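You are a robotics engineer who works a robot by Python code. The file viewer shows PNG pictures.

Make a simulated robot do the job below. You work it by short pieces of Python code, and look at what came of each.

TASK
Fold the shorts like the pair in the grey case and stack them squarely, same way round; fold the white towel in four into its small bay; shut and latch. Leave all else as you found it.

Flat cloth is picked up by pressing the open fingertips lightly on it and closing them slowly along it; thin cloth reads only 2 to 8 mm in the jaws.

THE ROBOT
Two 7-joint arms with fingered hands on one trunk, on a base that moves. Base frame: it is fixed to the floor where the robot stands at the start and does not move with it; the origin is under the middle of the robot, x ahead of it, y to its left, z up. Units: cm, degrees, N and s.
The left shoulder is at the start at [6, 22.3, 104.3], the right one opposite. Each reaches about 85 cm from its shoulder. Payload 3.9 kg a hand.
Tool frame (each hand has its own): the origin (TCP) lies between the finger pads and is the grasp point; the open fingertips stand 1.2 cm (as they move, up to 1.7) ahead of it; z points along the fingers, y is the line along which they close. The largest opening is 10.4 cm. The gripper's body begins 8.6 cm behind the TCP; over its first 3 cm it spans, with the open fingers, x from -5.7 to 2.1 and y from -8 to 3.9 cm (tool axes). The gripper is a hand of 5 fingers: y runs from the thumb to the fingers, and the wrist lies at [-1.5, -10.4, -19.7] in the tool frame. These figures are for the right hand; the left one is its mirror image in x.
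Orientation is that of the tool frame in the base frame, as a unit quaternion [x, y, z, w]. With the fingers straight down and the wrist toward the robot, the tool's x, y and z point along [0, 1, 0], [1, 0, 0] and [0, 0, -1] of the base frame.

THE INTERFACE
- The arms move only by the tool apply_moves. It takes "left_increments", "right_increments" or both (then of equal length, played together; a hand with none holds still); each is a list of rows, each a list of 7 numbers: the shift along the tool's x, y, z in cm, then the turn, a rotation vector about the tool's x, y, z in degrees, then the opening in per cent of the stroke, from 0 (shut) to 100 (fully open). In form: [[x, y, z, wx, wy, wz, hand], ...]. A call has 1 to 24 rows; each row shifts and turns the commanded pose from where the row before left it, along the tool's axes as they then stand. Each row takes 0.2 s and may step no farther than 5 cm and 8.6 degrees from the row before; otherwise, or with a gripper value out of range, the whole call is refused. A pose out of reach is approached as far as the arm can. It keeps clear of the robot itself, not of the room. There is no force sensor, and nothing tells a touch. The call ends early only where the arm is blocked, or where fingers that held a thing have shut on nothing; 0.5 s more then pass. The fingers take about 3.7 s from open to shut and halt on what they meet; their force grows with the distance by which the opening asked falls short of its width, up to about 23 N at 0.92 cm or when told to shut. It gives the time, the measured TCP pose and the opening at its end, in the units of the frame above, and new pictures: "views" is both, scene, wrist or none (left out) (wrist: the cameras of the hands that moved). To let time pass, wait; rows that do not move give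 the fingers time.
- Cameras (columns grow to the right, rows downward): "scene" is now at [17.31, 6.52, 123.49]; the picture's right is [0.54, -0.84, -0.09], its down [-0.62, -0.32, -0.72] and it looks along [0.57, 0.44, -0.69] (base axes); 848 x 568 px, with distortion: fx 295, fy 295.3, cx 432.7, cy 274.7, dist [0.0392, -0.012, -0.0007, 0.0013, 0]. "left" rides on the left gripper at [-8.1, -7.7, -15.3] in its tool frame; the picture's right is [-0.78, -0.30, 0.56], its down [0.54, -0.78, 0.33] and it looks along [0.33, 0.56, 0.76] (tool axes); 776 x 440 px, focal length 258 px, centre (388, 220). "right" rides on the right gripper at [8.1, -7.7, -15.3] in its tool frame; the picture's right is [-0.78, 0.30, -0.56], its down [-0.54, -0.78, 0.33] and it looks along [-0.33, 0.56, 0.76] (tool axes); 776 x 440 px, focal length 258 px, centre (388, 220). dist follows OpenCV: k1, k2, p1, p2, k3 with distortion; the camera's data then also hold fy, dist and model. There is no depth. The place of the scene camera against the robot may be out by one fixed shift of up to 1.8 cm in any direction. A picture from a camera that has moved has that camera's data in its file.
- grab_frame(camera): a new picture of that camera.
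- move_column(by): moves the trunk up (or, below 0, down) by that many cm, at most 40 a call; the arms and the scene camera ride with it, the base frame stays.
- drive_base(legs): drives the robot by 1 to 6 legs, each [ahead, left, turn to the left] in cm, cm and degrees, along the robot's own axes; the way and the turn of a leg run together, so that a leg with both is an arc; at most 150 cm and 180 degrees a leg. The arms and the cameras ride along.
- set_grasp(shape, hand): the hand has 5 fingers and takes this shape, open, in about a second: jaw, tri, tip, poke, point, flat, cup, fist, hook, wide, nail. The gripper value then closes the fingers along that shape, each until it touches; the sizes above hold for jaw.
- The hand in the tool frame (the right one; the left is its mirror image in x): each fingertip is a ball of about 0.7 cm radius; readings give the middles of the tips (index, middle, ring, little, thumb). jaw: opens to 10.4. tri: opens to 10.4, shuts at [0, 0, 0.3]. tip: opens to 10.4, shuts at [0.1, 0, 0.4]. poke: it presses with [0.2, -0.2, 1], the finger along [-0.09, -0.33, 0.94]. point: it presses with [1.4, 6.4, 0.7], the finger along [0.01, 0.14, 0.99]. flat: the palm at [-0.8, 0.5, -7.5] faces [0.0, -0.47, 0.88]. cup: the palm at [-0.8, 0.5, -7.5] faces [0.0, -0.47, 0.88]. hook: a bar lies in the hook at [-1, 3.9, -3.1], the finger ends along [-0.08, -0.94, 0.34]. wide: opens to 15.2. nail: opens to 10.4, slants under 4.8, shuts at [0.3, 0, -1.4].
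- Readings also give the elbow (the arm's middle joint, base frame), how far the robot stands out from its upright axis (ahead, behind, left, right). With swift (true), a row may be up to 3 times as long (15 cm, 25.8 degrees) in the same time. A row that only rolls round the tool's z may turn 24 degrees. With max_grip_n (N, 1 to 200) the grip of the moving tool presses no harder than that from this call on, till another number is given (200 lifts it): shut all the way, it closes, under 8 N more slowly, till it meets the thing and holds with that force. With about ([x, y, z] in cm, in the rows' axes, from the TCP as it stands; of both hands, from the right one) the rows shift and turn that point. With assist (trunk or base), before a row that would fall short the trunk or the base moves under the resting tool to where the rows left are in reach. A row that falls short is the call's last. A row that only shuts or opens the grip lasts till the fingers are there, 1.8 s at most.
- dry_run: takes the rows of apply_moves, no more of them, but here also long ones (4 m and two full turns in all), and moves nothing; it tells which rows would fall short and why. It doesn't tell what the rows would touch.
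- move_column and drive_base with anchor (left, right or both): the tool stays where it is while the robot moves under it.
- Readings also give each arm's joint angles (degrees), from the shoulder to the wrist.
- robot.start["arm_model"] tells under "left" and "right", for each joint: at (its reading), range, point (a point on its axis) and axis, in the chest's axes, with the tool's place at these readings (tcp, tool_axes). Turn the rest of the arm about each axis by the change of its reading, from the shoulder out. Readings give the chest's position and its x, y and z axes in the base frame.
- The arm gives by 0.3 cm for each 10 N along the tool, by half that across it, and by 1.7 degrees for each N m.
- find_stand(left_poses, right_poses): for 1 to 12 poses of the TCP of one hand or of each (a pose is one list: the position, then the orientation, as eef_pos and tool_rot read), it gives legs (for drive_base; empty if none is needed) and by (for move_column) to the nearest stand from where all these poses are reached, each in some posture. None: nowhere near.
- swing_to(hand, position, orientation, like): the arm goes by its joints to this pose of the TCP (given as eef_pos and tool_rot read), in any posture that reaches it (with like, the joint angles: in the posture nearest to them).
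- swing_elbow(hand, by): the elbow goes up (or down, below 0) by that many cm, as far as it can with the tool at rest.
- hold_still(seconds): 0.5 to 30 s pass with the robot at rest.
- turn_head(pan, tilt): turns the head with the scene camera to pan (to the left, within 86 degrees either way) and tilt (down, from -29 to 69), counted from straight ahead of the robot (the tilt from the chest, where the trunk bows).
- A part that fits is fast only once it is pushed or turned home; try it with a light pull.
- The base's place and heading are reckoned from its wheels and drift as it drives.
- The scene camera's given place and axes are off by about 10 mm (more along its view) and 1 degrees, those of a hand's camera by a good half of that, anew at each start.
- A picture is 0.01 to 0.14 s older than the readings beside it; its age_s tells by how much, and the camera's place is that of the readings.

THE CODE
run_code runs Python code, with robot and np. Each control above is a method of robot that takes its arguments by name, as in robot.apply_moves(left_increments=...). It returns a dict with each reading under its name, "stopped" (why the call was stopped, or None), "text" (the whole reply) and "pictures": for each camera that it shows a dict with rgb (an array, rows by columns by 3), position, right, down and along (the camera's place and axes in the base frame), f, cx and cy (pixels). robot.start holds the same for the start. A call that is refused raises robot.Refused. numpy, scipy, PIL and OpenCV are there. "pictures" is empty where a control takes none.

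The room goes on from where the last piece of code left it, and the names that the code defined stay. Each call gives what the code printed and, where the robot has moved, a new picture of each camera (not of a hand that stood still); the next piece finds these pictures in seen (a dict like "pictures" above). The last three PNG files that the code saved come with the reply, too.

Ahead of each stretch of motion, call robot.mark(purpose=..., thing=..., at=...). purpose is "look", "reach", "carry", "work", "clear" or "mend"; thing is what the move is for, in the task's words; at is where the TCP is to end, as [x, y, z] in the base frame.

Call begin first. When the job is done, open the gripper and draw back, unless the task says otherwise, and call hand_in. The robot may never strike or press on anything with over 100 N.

Request:
begin()

```text
The code runs in /workdir/runs/start0.
clock: 0.0
left_eef_pos: [35.44, 44.36, 98.55]
left_tool_rot: [0.707, 0.707, -0.001, -0.001]
left_grip_width: 10.36
left_shape: jaw
left_fingertips: [[-0.59, 5.81, 0.29], [1.09, 5.87, 0.5], [2.8, 6.06, 0.0], [4.24, 5.71, -1.85], [-0.04, -5.94, 0.2]]
left_joint angles: [64.8, 117.0, -37.2, 124.0, 103.4, -62.2, 17.8]
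left_elbow: [-4.3, 52.0, 113.6]
right_eef_pos: [43.42, 4.16, 104.87]
right_tool_rot: [0.707, 0.707, -0.001, 0.0]
right_grip_width: 10.36
right_shape: jaw
right_fingertips: [[0.56, 5.83, 0.34], [-1.09, 5.86, 0.31], [-2.81, 5.88, 0.07], [-4.26, 5.69, -2.0], [0.0, -5.88, 0.16]]
right_joint angles: [130.4, 12.8, -82.7, 104.4, -94.9, 97.2, -89.1]
right_elbow: [33.9, -27.6, 120.9]
trunk travel left (down, up): [-16.9, 22.3]
robot x, y, heading: [-0.04, -0.24, 0.1]
stands out: [51.0, 43.0, 59.0, 33.0]
chest position: [2.17, 0.22, 104.98]
chest axes: [[0.9842, -0.0004, -0.1768], [0.0, 1.0, -0.0021], [0.1768, 0.002, 0.9842]]
head pan, tilt: [33.0, 35.4]
at 0 s; pictures: scene, right, left
```

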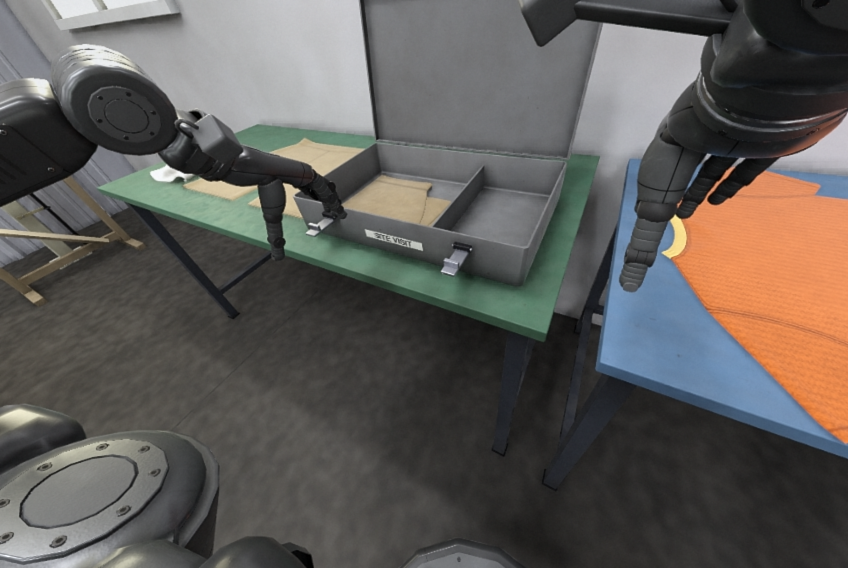

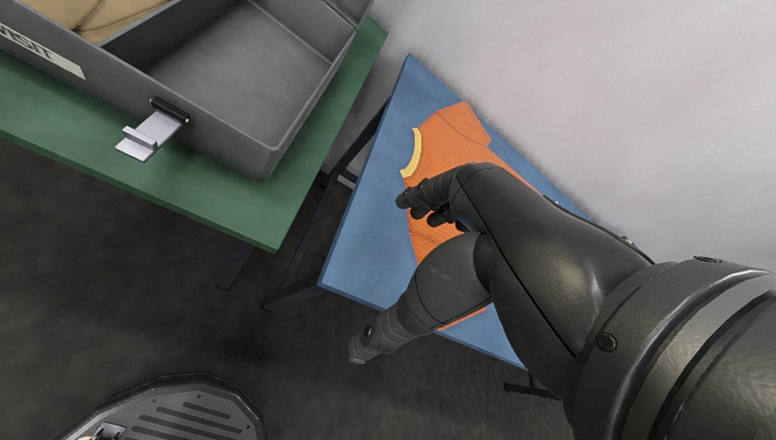

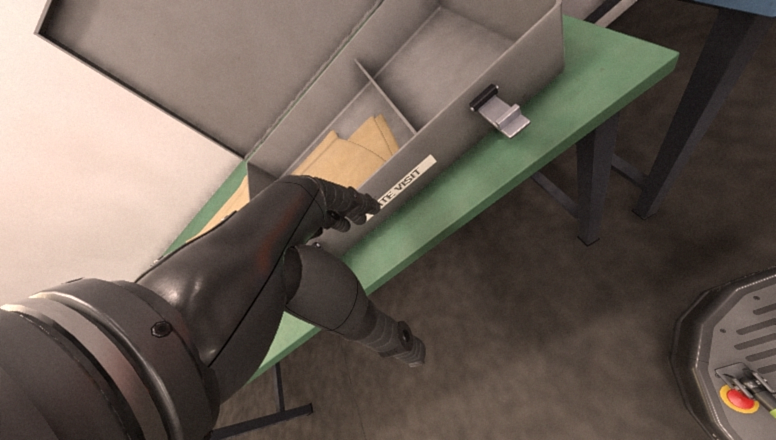

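```python
s=robot.start
for k,v in s.items():
    if k not in('pictures','text'): print(k,v)
for c,p in s['pictures'].items():
    print(c,{k:(v if k!='rgb' else v.shape) for k,v in p.items()})
print([m for m in dir(robot) if not m.startswith('_')])
from PIL import Image
im=Image.fromarray(s['pictures']['scene']['rgb']).crop((80,100,620,360)).resize((1620,780),Image.LANCZOS);im.save('a.png')
```

```text
stopped None
clock 0.0
left_eef_pos [35.44, 44.36, 98.55]
left_tool_rot [0.707, 0.707, -0.001, -0.001]
left_grip_width 10.36
left_shape jaw
left_fingertips [[-0.59, 5.81, 0.29], [1.09, 5.87, 0.5], [2.8, 6.06, 0.0], [4.24, 5.71, -1.85], [-0.04, -5.94, 0.2]]
left_joint angles [64.8, 117.0, -37.2, 124.0, 103.4, -62.2, 17.8]
left_elbow [-4.3, 52.0, 113.6]
right_eef_pos [43.42, 4.16, 104.87]
right_tool_rot [0.707, 0.707, -0.001, 0.0]
right_grip_width 10.36
right_shape jaw
right_fingertips [[0.56, 5.83, 0.34], [-1.09, 5.86, 0.31], [-2.81, 5.88, 0.07], [-4.26, 5.69, -2.0], [0.0, -5.88, 0.16]]
right_joint angles [130.4, 12.8, -82.7, 104.4, -94.9, 97.2, -89.1]
right_elbow [33.9, -27.6, 120.9]
trunk travel left (down, up) [-16.9, 22.3]
robot x, y, heading [-0.04, -0.24, 0.1]
stands out [51.0, 43.0, 59.0, 33.0]
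chest position [2.17, 0.22, 104.98]
chest axes [[0.9842, -0.0004, -0.1768], [0.0, 1.0, -0.0021], [0.1768, 0.002, 0.9842]]
head pan, tilt [33.0, 35.4]
arm_model {'left': {'at': [64.82, 116.98, -37.21, 124.04, 103.38, -62.19, 17.84], 'range': [[-66.0, 170.0], [-23.0, 147.0], [-147.0, 147.0], [2.0, 144.0], [-164.0, 164.0], [-115.0, 115.0], [-172.0, 172.0]], 'point': [[3.92, 15.14, 0.08], [3.92, 22.09, 0.1], [-0.12, 30.84, 2.01], [-7.89, 51.82, 7.46], [1.21, 50.97, 11.22], [20.02, 45.38, 17.37], [24.05, 45.39, 13.64]], 'axis': [[0.0004, -1.0, -0.002], [0.425, -0.0017, 0.9052], [0.4109, -0.8907, -0.1946], [0.3853, 0.3631, -0.8483], [-0.9147, 0.2719, -0.2991], [-0.2079, -0.951, -0.2288], [-0.7333, -0.0033, 0.6799]], 'slides': [False, False, False, False, False, False, False], 'tcp': [33.78, 43.96, -0.2], 'tool_axes': [[-0.0005, 1.0, 0.0043], [0.9843, -0.0003, 0.1765], [0.1765, 0.0043, -0.9843]]}, 'right': {'at': [130.38, 12.8, -82.68, 104.42, -94.95, 97.17, -89.1], 'range': [[-66.0, 170.0], [-23.0, 147.0], [-147.0, 147.0], [2.0, 144.0], [-164.0, 164.0], [-115.0, 115.0], [-172.0, 172.0]], 'point': [[3.94, -15.57, 0.02], [3.94, -22.52, 0.01], [11.24, -24.71, 6.22], [28.43, -27.88, 21.19], [28.91, -18.23, 23.27], [26.79, 2.16, 24.84], [30.82, 2.18, 21.1]], 'axis': [[0.0004, -1.0, -0.002], [0.6483, 0.0018, -0.7614], [0.7426, -0.2226, 0.6317], [-0.6644, -0.1259, 0.7367], [-0.1032, 0.9917, 0.0764], [-0.6801, -0.0143, -0.733], [0.733, 0.0028, -0.6802]], 'slides': [False, False, False, False, False, False, False], 'tcp': [40.54, 3.73, 7.27], 'tool_axes': [[-0.0011, 1.0, 0.0029], [0.9844, 0.0006, 0.1761], [0.1761, 0.0031, -0.9844]]}}
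scene {'position': array([ 17.31,   6.52, 123.49]), 'right': array([ 0.5366, -0.8385, -0.0947]), 'down': array([-0.6221, -0.3173, -0.7157]), 'along': array([ 0.5701,  0.443 , -0.6919]), 'f': 295.0, 'cx': 432.7, 'cy': 274.7, 'fy': 295.3, 'dist': array([ 0.0392, -0.012 , -0.0007,  0.0013,  0.    ]), 'model': 'radial', 'age_s': 0.038, 'rgb': (568, 848, 3)}
right {'position': array([ 35.74,  12.23, 120.13]), 'right': array([ 0.2975, -0.7753,  0.5573]), 'down': array([-0.7767, -0.5359, -0.3311]), 'along': array([ 0.5553, -0.3342, -0.7615]), 'f': 257.7, 'cx': 388.0, 'cy': 220.0, 'age_s': 0.047, 'rgb': (440, 776, 3)}
left {'position': array([ 27.67,  36.21, 113.86]), 'right': array([-0.2965, -0.776 , -0.5567]), 'down': array([-0.7771,  0.5348, -0.3318]), 'along': array([ 0.5552,  0.3342, -0.7616]), 'f': 257.7, 'cx': 388.0, 'cy': 220.0, 'age_s': 0.037, 'rgb': (440, 776, 3)}
['Refused', 'start']
at 0 s; pictures: a.png
```

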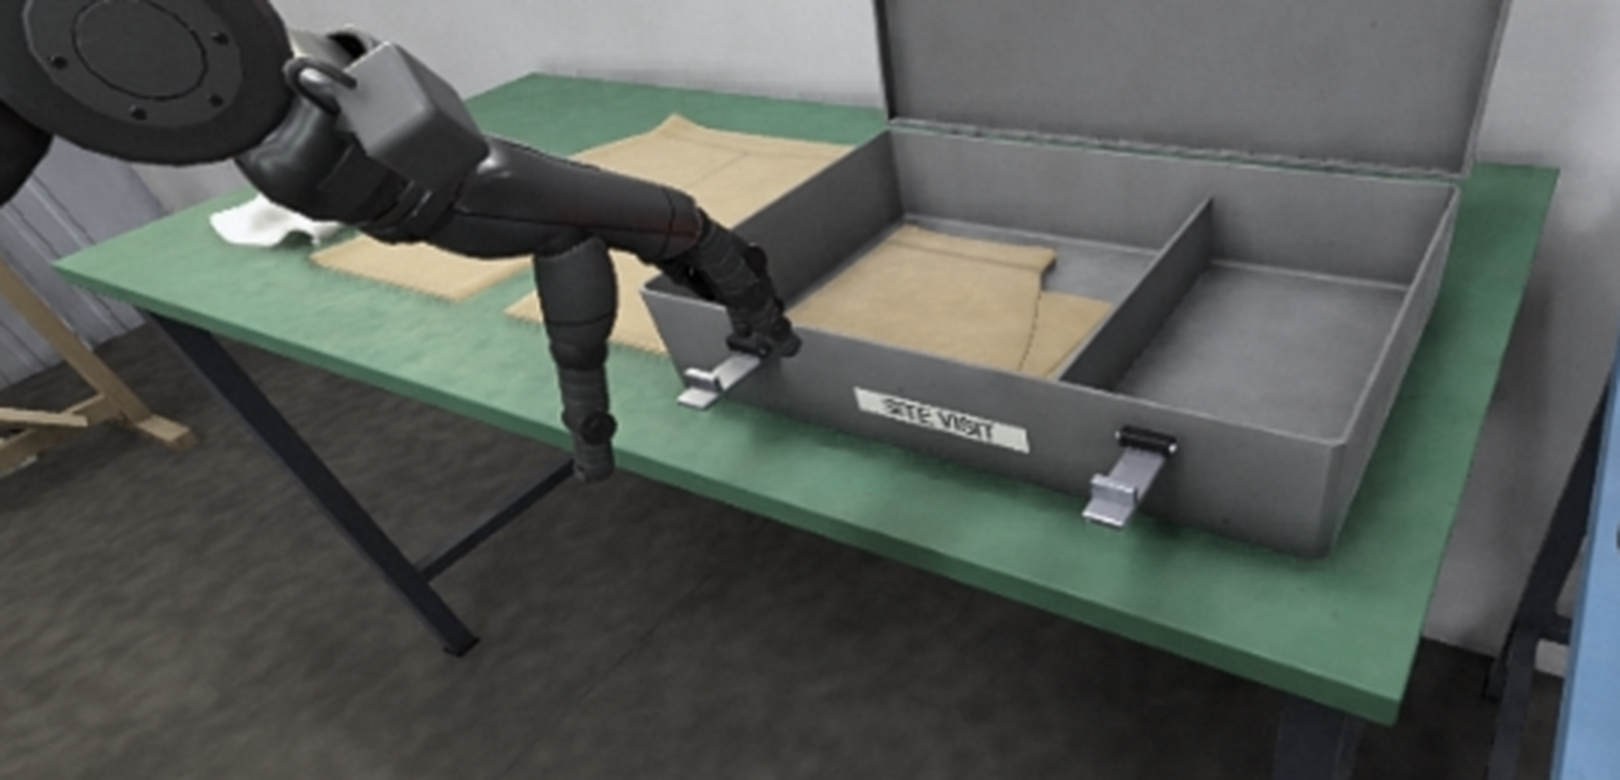

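```python
import cv2
from scipy.spatial.transform import Rotation as Rot, Slerp
from PIL import Image, ImageDraw
np.set_printoptions(precision=2,suppress=True,linewidth=160)
def ray(p,u,v):
    if 'dist' in p:
        K=np.array([[p['f'],0,p['cx']],[0,p.get('fy',p['f']),p['cy']],[0,0,1]])
        x,y=cv2.undistortPointsIter(np.array([[[u,v]]],float),K,np.array(p['dist']),None,None,(3,50,1e-9))[0,0]
    else: x,y=(u-p['cx'])/p['f'],(v-p['cy'])/p['f']
    d=x*np.array(p['right'])+y*np.array(p['down'])+np.array(p['along'])
    return np.array(p['position'],float),d/np.linalg.norm(d)
def onz(p,u,v,z):
    o,d=ray(p,u,v); return o+d*(z-o[2])/d[2]
def tri(*obs):
    A=np.zeros((3,3));b=np.zeros(3);rs=[]
    for p,u,v in obs:
        o,d=ray(p,u,v);M=np.eye(3)-np.outer(d,d);A+=M;b+=M@o;rs.append((o,M))
    X=np.linalg.solve(A,b)
    return X,np.array([np.linalg.norm(M@(X-o)) for o,M in rs])
def proj(p,X):
    X=np.atleast_2d(X)-np.array(p['position'])
    z=X@np.array(p['along']);x=X@np.array(p['right'])/z;y=X@np.array(p['down'])/z
    if 'dist' in p:
        k1,k2,p1,p2,k3=p['dist'];r2=x*x+y*y;q=1+k1*r2+k2*r2*r2+k3*r2**3
        x,y=x*q+2*p1*x*y+p2*(r2+2*x*x),y*q+p1*(r2+2*y*y)+2*p2*x*y
    return np.c_[x*p['f']+p['cx'],y*p.get('fy',p['f'])+p['cy']]
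def crop(p,box,name,k=4,grid=20):
    im=Image.fromarray(p['rgb']).crop(box).resize(((box[2]-box[0])*k,(box[3]-box[1])*k),Image.LANCZOS)
    d=ImageDraw.Draw(im)
    if grid:
        for u in range((box[0]//grid+1)*grid,box[2],grid):
            x=(u+.5-box[0])*k;d.line([x,0,x,8],fill=(255,0,0));d.text((x+2,8),str(u),fill=(255,255,0))
        for v in range((box[1]//grid+1)*grid,box[3],grid):
            y=(v+.5-box[1])*k;d.line([0,y,8,y],fill=(255,0,0));d.text((10,y-4),str(v),fill=(255,255,0))
    im.save(name)
def ortho(p,xr,yr,z,name,k=12,grid=5,save=True):
    # top view: up = +x, left = +y
    xs=np.arange(xr[1],xr[0],-1/k);ys=np.arange(yr[1],yr[0],-1/k)
    Y,X=np.meshgrid(ys,xs);P=np.c_[X.ravel(),Y.ravel(),np.full(X.size,z)]
    uv=proj(p,P).astype(np.float32)
    bad=((P-np.array(p['position']))@np.array(p['along']))<0.3*np.linalg.norm(P-np.array(p['position']),axis=1)
    uv[bad]=-10
    im=cv2.remap(p['rgb'],uv[:,0].reshape(X.shape),uv[:,1].reshape(X.shape),cv2.INTER_CUBIC)
    im=Image.fromarray(im);d=ImageDraw.Draw(im)
    if grid:
        for x in np.arange(np.ceil(xr[0]/grid)*grid,xr[1],grid):
            for y in np.arange(np.ceil(yr[0]/grid)*grid,yr[1],grid):
                a,b=(yr[1]-y)*k,(xr[1]-x)*k;d.line([a-2,b,a+2,b],fill=(255,0,0));d.line([a,b-2,a,b+2],fill=(255,0,0))
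            d.text((0,(xr[1]-x)*k-5),str(int(x)),fill=(255,255,0))
        for y in np.arange(np.ceil(yr[0]/grid)*grid,yr[1],grid): d.text(((yr[1]-y)*k-6,0),str(int(y)),fill=(255,255,0))
    if save: im.save(name)
    return im
P0=robot.start['pictures'];S,R_,L_=P0['scene'],P0['right'],P0['left']
print('table corner',tri((S,546,334),(R_,278,251),(L_,679,54)))
print('rim FR',tri((S,527,248),(R_,274,150)))
print('latch R tip',tri((S,448,274),(R_,130,155),(L_,520,130)))
print('divider back',tri((S,484,166),(L_,357,60)))
print('divider front',tri((S,433,226),(L_,416,134),(R_,101,47)))
crop(R_,(0,0,400,280),'a.png',3);crop(L_,(200,0,700,280),'b.png',3)
```

```text
table corner (array([49.29,  9.68, 79.35]), array([0.8 , 0.41, 0.51]))
rim FR (array([55.18, 16.61, 92.14]), array([0.34, 0.34]))
latch R tip (array([48.73, 28.3 , 85.73]), array([0.92, 0.35, 0.6 ]))
divider back (array([93.71, 42.13, 84.47]), array([0.61, 0.61]))
divider front (array([58.56, 38.38, 86.44]), array([1.62, 0.79, 0.98]))
at 0 s; pictures: a.png, b.png
```

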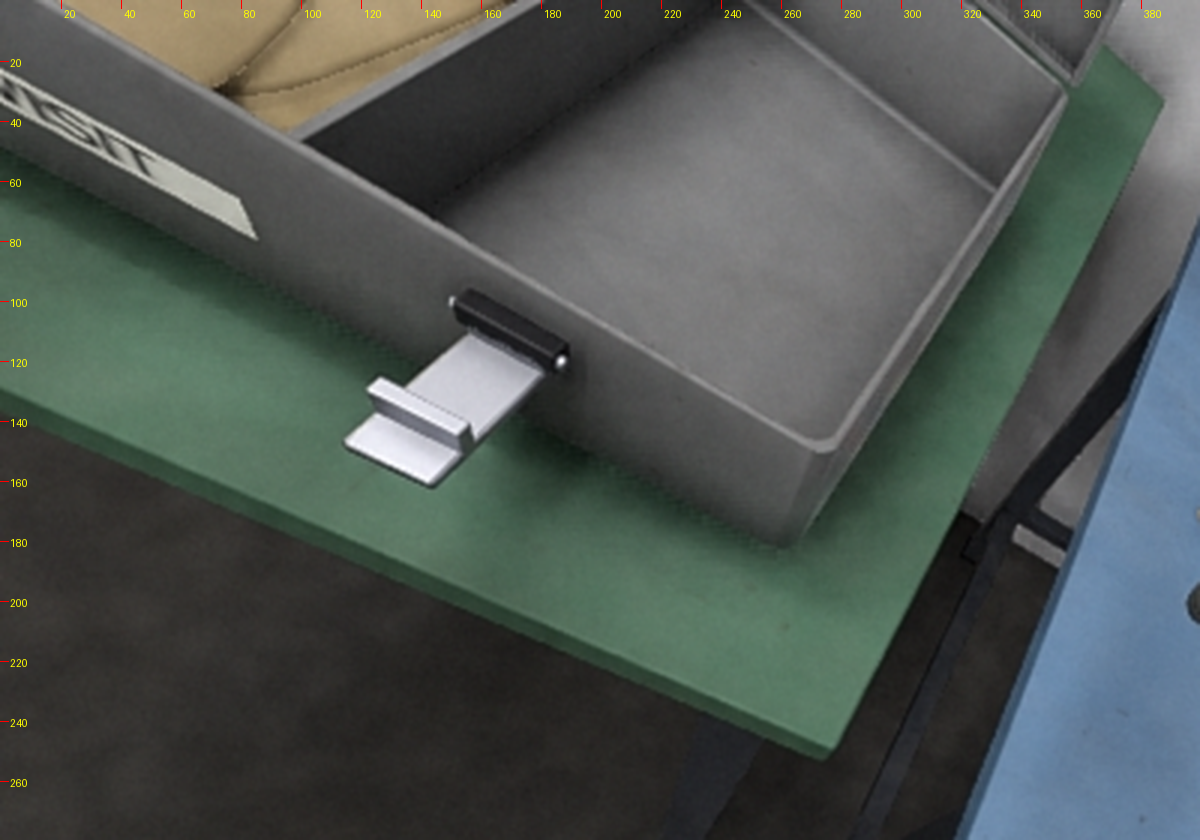

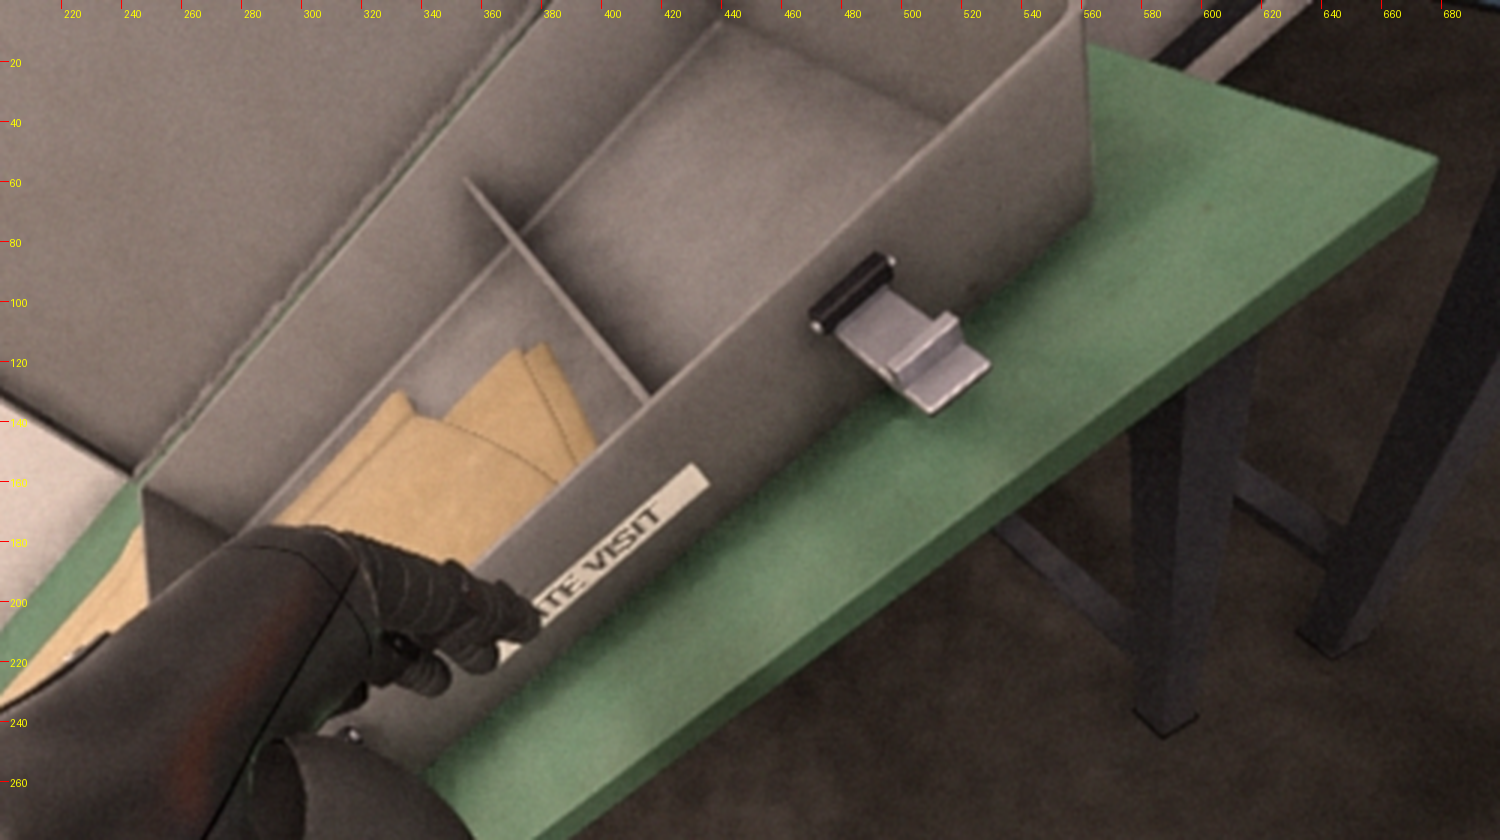

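```python
ortho(S,(35,125),(0,190),79,'a.png',k=7,grid=10)
for n,uv in dict(FR=(546,334),FL=(98,189),BL=(258,124),BR=(599,156)).items(): print(n,onz(S,*uv,79))
print(tri((R_,278,250),(L_,679,52)))
print(tri((R_,115,146),(L_,510,137)),tri((R_,143,161),(L_,529,121)))
print(tri((R_,275,148),(L_,558,-2)),tri((R_,261,182),(L_,564,70)))
```

```text
FR [50.55  9.6  79.  ]
FL [ 34.85 174.73  79.  ]
BL [108.3  180.81  79.  ]
BR [124.5   16.56  79.  ]
(array([49.25,  9.65, 78.87]), array([0.08, 0.08]))
(array([48.43, 29.87, 85.39]), array([0.12, 0.12])) (array([48.61, 27.24, 85.42]), array([0.01, 0.01]))
(array([57.59, 17.55, 89.22]), array([0.11, 0.11])) (array([57.52, 17.49, 78.82]), array([0.1, 0.1]))
at 0 s; pictures: a.png
```

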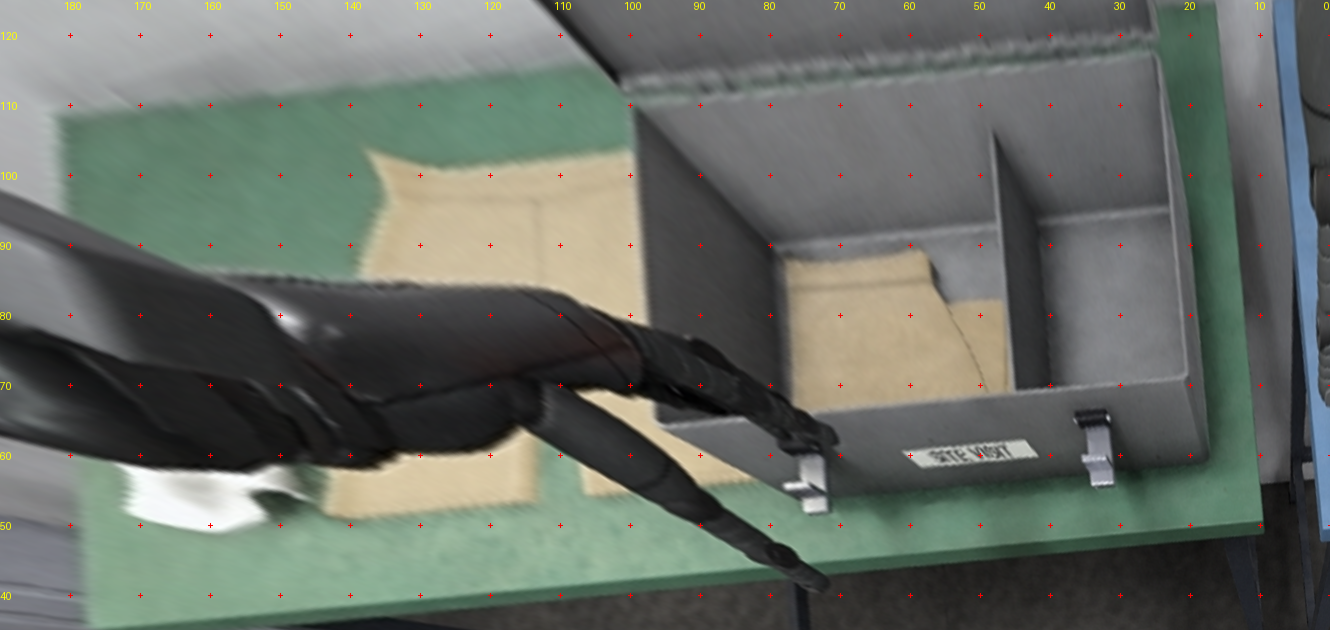

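```python
ST=dict(robot.start)
def upd(r):
    for k,v in r.items():
        if k not in('pictures','text'): ST[k]=v
    if r.get('stopped'): print('STOPPED:',r['stopped'])
    return r
def pose(h): return np.array(ST[h+'_eef_pos'],float),Rot.from_quat(ST[h+'_tool_rot'])
DOWN=Rot.from_matrix(np.array([[0,1,0],[1,0,0],[0,0,-1.]]).T)
def ori(yaw=0,pitch=0,roll=0):
    # yaw: heading of tool y (thumb->fingers) ; pitch: about tool x (+ = fingers tip toward tool y) ; roll: about tool y (+ = tips toward tool x)
    return Rot.from_euler('z',yaw,degrees=True)*DOWN*Rot.from_euler('y',roll,degrees=True)*Rot.from_euler('x',-pitch,degrees=True)
def P7(p,R): return [float(x) for x in p]+[float(x) for x in R.as_quat()]
for poses in ([P7((100,128,80),ori(5))],[P7((100,128,80),ori(5)),P7((55,135,80),ori(5))],[P7((100,128,80),ori(5,20))]):
    r=robot.find_stand(left_poses=poses);print(r['text'] if 'text' in r else r)
r=robot.dry_run(left_increments=[[0,40,18,0,0,0,100]]);print(r['text'])
r=robot.dry_run(left_increments=[[-20,0,18,0,0,0,100]]+[[0,5,0,0,0,0,100]]*12);print(r['text'])
```

```text
legs: [[30.0, 97.5, 0.0], [0.0, 0.0, -15.0]]
by: 0.0
legs: [[30.0, 90.0, 0.0], [0.0, 0.0, -15.0]]
by: 0.0
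legs: [[30.0, 90.0, 0.0]]
by: 0.0
left hand would fall short: row 1 (row 1: the arm is stretched; short by 0.5 cm and 0.0 degrees; the last pose is in reach with the trunk moved by -15.0 cm; with assist the robot looks for a place from which the rows are in reach)
left fingertips at the last pose, as now bent (base frame): [[81.2, 43.7, 80.4], [81.3, 45.4, 80.3], [81.4, 47.1, 80.7], [81.1, 48.6, 82.6], [69.5, 44.3, 80.5]]
left hand would fall short: row 1, 2, 10, 11, 12, 13 (row 1: joint 4 at its end (1 is at the shoulder); short by 12.5 cm and 0.0 degrees; no clear posture reaches the last pose from here; it does with the base 20.0 cm ahead and 0.0 to the left and the trunk moved by -15.0; with assist the robot looks for a place from which the rows are in reach)
left fingertips at the last pose, as now bent (base frame): [[101.2, 23.7, 80.3], [101.3, 25.4, 80.2], [101.4, 27.1, 80.6], [101.1, 28.6, 82.5], [89.5, 24.3, 80.4]]
at 0 s; pictures: scene
```

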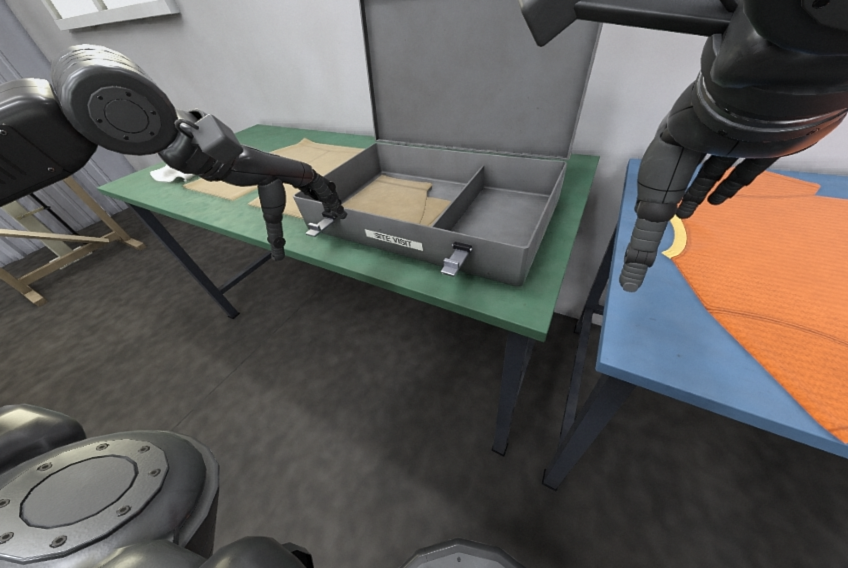

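```python
def interp(p0,R0,g0,wps,step=4.5,astep=8.0):
    # wps: list of (p,R,g[,n]) -> dense list
    out=[]
    for w in wps:
        p1,R1,g1=np.array(w[0],float),w[1],w[2]
        a=np.degrees((R0.inv()*R1).magnitude())
        n=max(1,int(np.ceil(max(np.linalg.norm(p1-p0)/step,a/astep)-1e-6)))
        if len(w)>3 and w[3]: n=max(n,w[3])
        rv=(R0.inv()*R1).as_rotvec()
        for i in range(1,n+1):
            t=i/n;out.append((p0+(p1-p0)*t,R0*Rot.from_rotvec(rv*t),g0+(g1-g0)*t))
        p0,R0,g0=p1,R1,g1
    return out
def to_rows(p0,R0,path):
    rows=[]
    for p,R,g in path:
        rows.append([float(x) for x in np.r_[R0.inv().apply(p-p0),np.degrees((R0.inv()*R).as_rotvec()),np.clip(g,0,100)]]);p0,R0=p,R
    return rows
G={'left':100,'right':100}
def show(r=None):
    for h in('left','right'):
        print(h,ST[h+'_eef_pos'],ST[h+'_tool_rot'],'w',ST[h+'_grip_width'],'q',ST[h+'_joint angles'],'el',ST[h+'_elbow'])
    print('base',ST['robot x, y, heading'],'chest',ST['chest position'],'pitch %.1f'%np.degrees(np.arcsin(-ST['chest axes'][0][2])),'trunk',ST['trunk travel left (down, up)'],'out',ST['stands out'],'t',ST['clock'])
AM=robot.start['arm_model']
def fk(h,q,full=False):
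    m=AM[h];T=np.eye(4);pts=[];axs=[]
    for i in range(7):
        a=np.array(m['axis'][i]);a=a/np.linalg.norm(a);c=np.array(m['point'][i])
        pts.append(T[:3,:3]@c+T[:3,3]);axs.append(T[:3,:3]@a)
        Rm=Rot.from_rotvec(a*np.radians(q[i]-m['at'][i])).as_matrix();A=np.eye(4);A[:3,:3]=Rm;A[:3,3]=c-Rm@c;T=T@A
    p=T[:3,:3]@np.array(m['tcp'])+T[:3,3];Rm=T[:3,:3]@np.array(m['tool_axes']).T
    return (p,Rm,np.array(pts),np.array(axs)) if full else (p,Rm)
for h in('left','right'):
    p,Rm,pts,axs=fk(h,AM[h]['at'],True);print(np.linalg.norm(np.diff(pts,axis=0),axis=1),np.linalg.norm(pts[5]-pts[1]))
    q=np.array(AM[h]['at']);
    for e in(2,15,30,45,60,144):
        q[3]=e;p,Rm,pts,axs=fk(h,q,True);print(e,np.linalg.norm(pts[5]-pts[1]))
p0,R0=pose('right')
path=interp(p0,R0,100,[((38,-30,100),ori(0),100)])
print(robot.dry_run(right_increments=to_rows(p0,R0,path))['text'])
```

```text
[ 6.95  9.83 23.03  9.88 20.56  5.49] 33.164544320704906
2 63.06819788423001
15 62.991404642386236
30 61.89869982934279
45 59.74872116522348
60 56.57846281862624
144 23.393919436466415
[ 6.95  9.83 23.01  9.88 20.56  5.5 ] 41.8061454812567
2 63.057745255741644
15 62.98076392665896
30 61.88800885499894
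45 59.73815916367366
60 56.568206420905334
144 23.3881564733718
every row is in reach
right fingertips at the last pose, as now bent (base frame): [[43.7, -29.5, 99.7], [43.8, -31.2, 99.6], [43.8, -32.9, 100.0], [43.6, -34.4, 101.9], [32.0, -30.1, 99.8]]
at 0 s; pictures: scene
```

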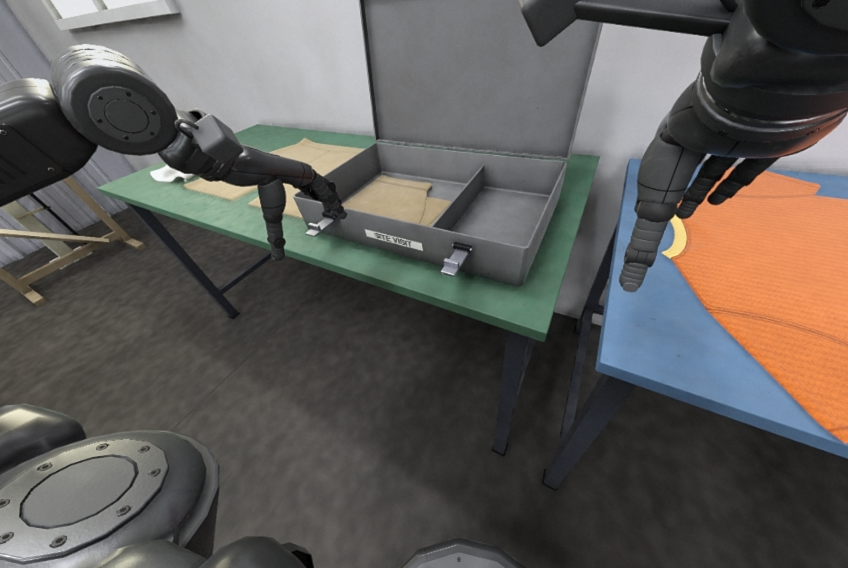

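```python
robot.mark(purpose='look',thing='the pair in the grey case',at=[38,-30,100])
r=upd(robot.apply_moves(right_increments=to_rows(p0,R0,path)))
r=upd(robot.move_column(by=18));show()
r=upd(robot.drive_base(legs=[[15,64,5.3]]));show()
r=upd(robot.turn_head(pan=5,tilt=48));show()
V1=r['pictures']['scene'];print({k:v for k,v in V1.items() if k!='rgb'})
```

```text
left [35.28, 44.3, 116.54] [0.708, 0.707, -0.001, 0.0] w 10.36 q [46.9, 106.5, -29.7, 118.4, 95.9, -65.3, 21.4] el [-3.6, 54.0, 130.5]
right [37.89, -30.06, 117.97] [0.707, 0.707, -0.001, 0.001] w 10.36 q [81.0, 73.1, -47.2, 128.0, -101.1, 95.6, -130.6] el [12.2, -53.2, 123.0]
base [-0.04, -0.24, 0.1] chest [-2.84, 0.05, 123.45] pitch 0.4 trunk [-34.9, 4.3] out [46.0, 34.0, 61.0, 61.0] t 5.1
left [42.63, 111.26, 116.65] [0.674, 0.738, -0.001, -0.001] w 10.36 q [46.8, 106.3, -29.4, 118.3, 95.8, -65.5, 21.5] el [3.0, 117.5, 130.4]
right [52.0, 37.45, 117.99] [0.674, 0.739, -0.001, 0.001] w 10.36 q [81.1, 73.1, -47.3, 127.9, -101.1, 95.7, -130.6] el [28.6, 12.2, 123.0]
base [11.0, 64.15, 5.1] chest [8.68, 63.71, 123.46] pitch 0.4 trunk [-34.9, 4.3] out [46.0, 34.0, 61.0, 61.0] t 9.1
left [42.64, 111.38, 116.61] [0.674, 0.738, -0.001, 0.0] w 10.36 q [46.8, 106.3, -29.4, 118.3, 95.8, -65.5, 21.5] el [3.0, 117.5, 130.5]
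right [52.02, 37.58, 118.02] [0.674, 0.739, -0.001, 0.001] w 10.36 q [81.1, 73.1, -47.3, 128.0, -101.1, 95.6, -130.6] el [28.6, 12.2, 123.0]
base [11.0, 64.15, 5.1] chest [8.7, 63.83, 123.45] pitch 0.4 trunk [-34.9, 4.3] out [46.0, 34.0, 61.0, 61.0] t 10.4
{'position': array([ 20.77,  65.82, 141.9 ]), 'right': array([ 0.18, -0.98, -0.  ]), 'down': array([-0.74, -0.13, -0.66]), 'along': array([ 0.65,  0.12, -0.75]), 'f': 295.0, 'cx': 432.7, 'cy': 274.7, 'fy': 295.3, 'dist': array([ 0.04, -0.01, -0.  ,  0.  ,  0.  ]), 'model': 'radial', 'age_s': 0.022}
at 10 s; pictures: scene, right, left
```

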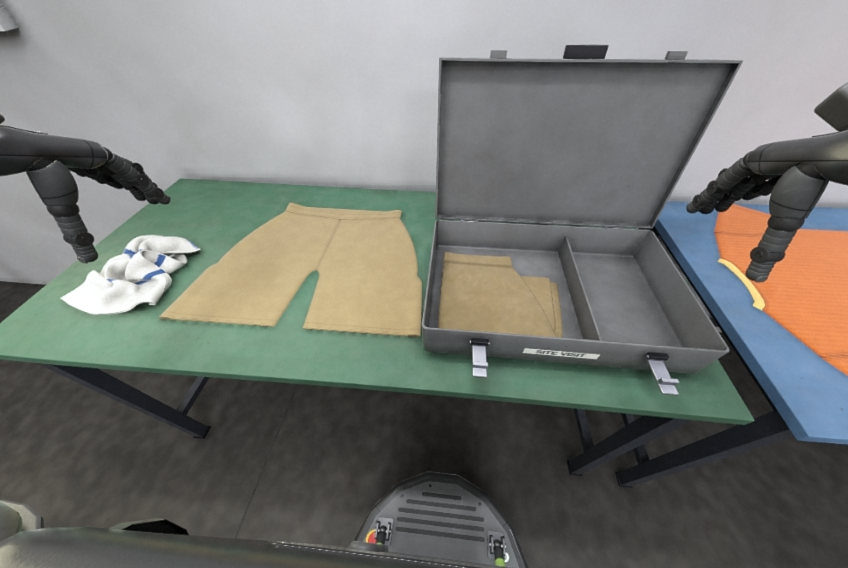

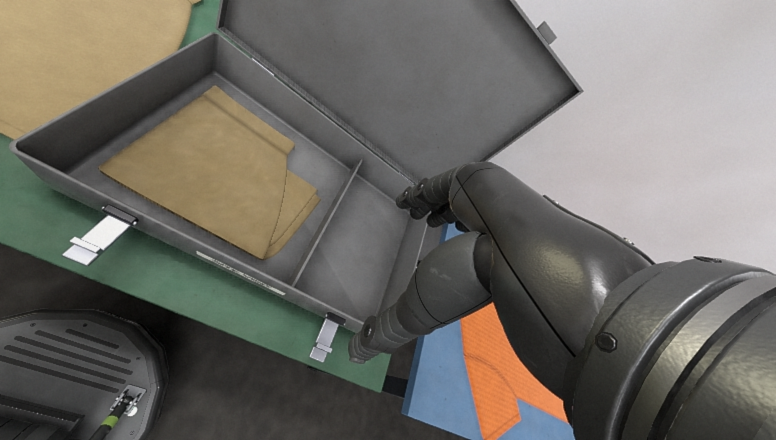

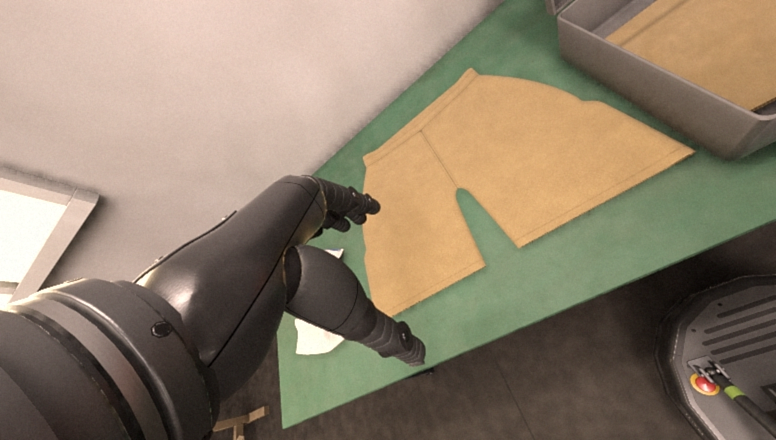

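```python
V1=dict(seen)
ortho(V1['right'],(50,100),(10,85),79.8,'a.png',k=16)
ortho(V1['scene'],(35,115),(5,180),78.8,'b.png',k=9,grid=10)
ortho(V1['left'],(40,110),(70,170),78.8,'c.png',k=13)
```

```text
at 10 s; pictures: a.png, b.png, c.png
```

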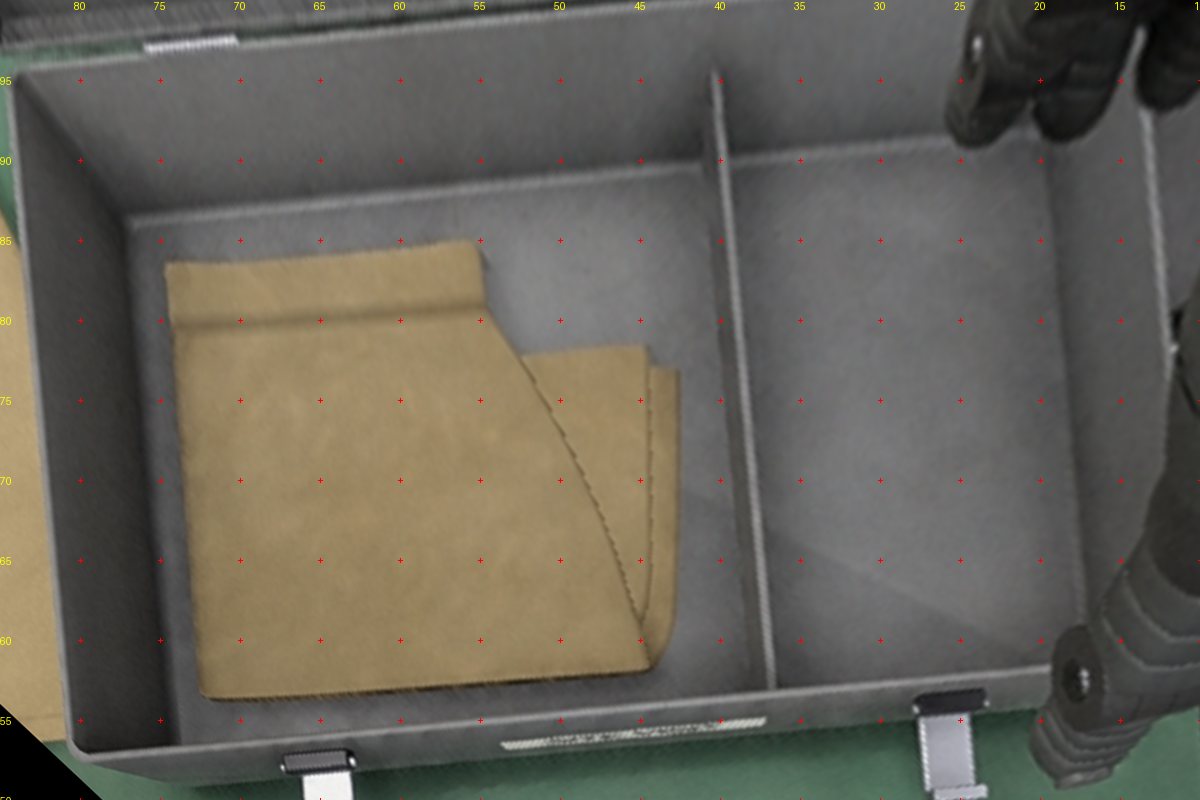

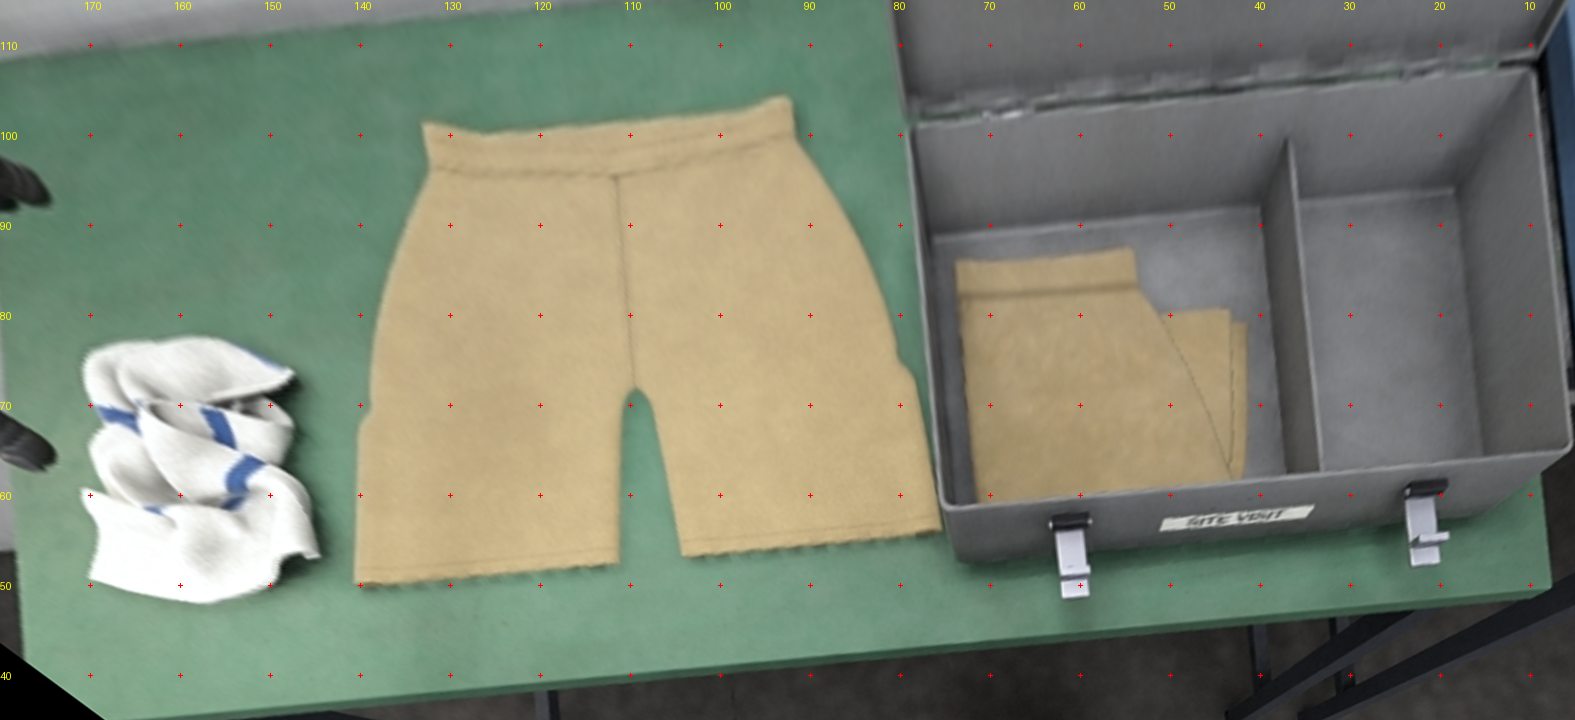

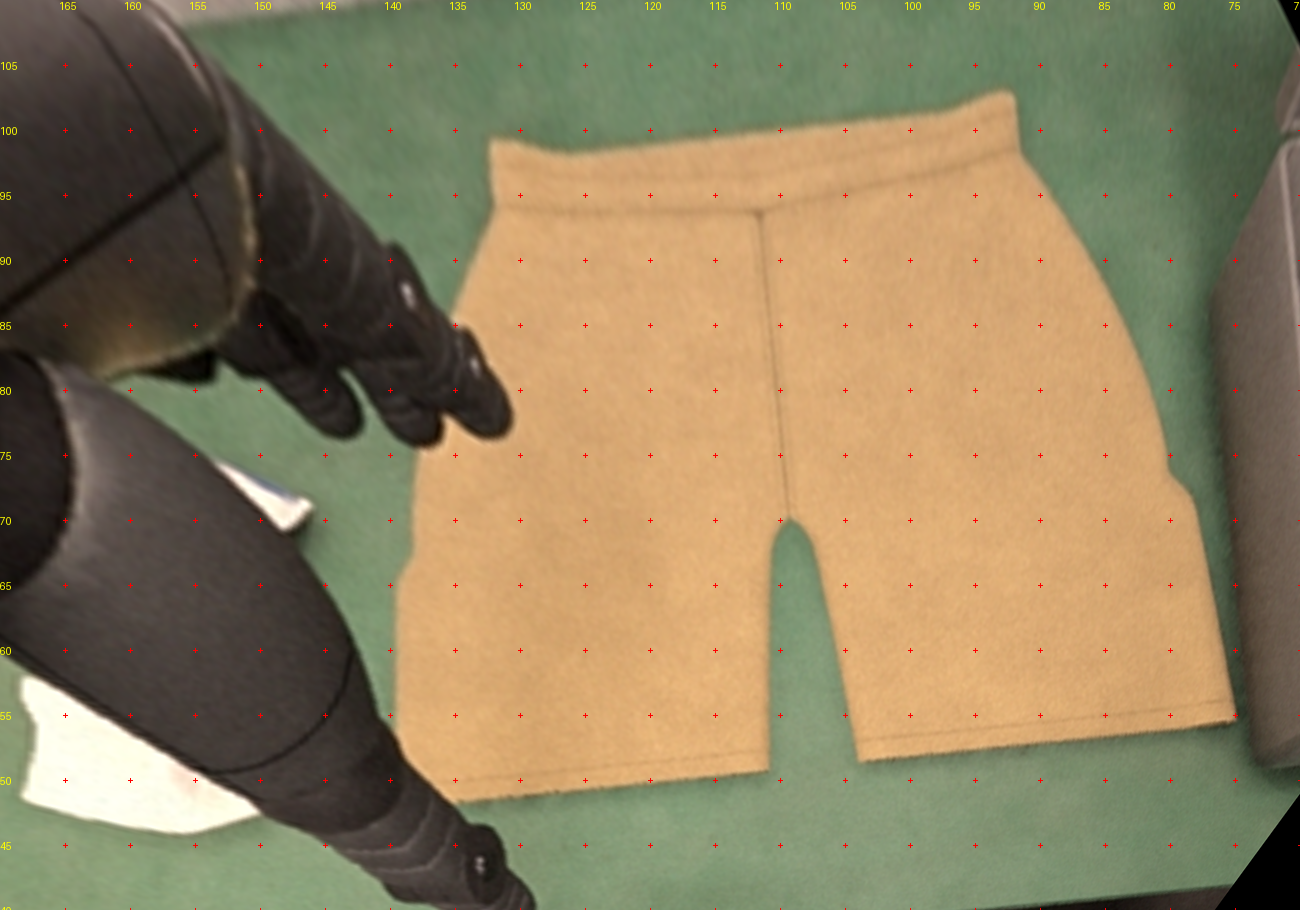

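```python
crop(V1['right'],(50,60,370,290),'a.png',5)
crop(V1['scene'],(410,200,750,410),'b.png',5)
crop(V1['scene'],(420,30,760,130),'c.png',5)
```

```text
at 10 s; pictures: a.png, b.png, c.png
```

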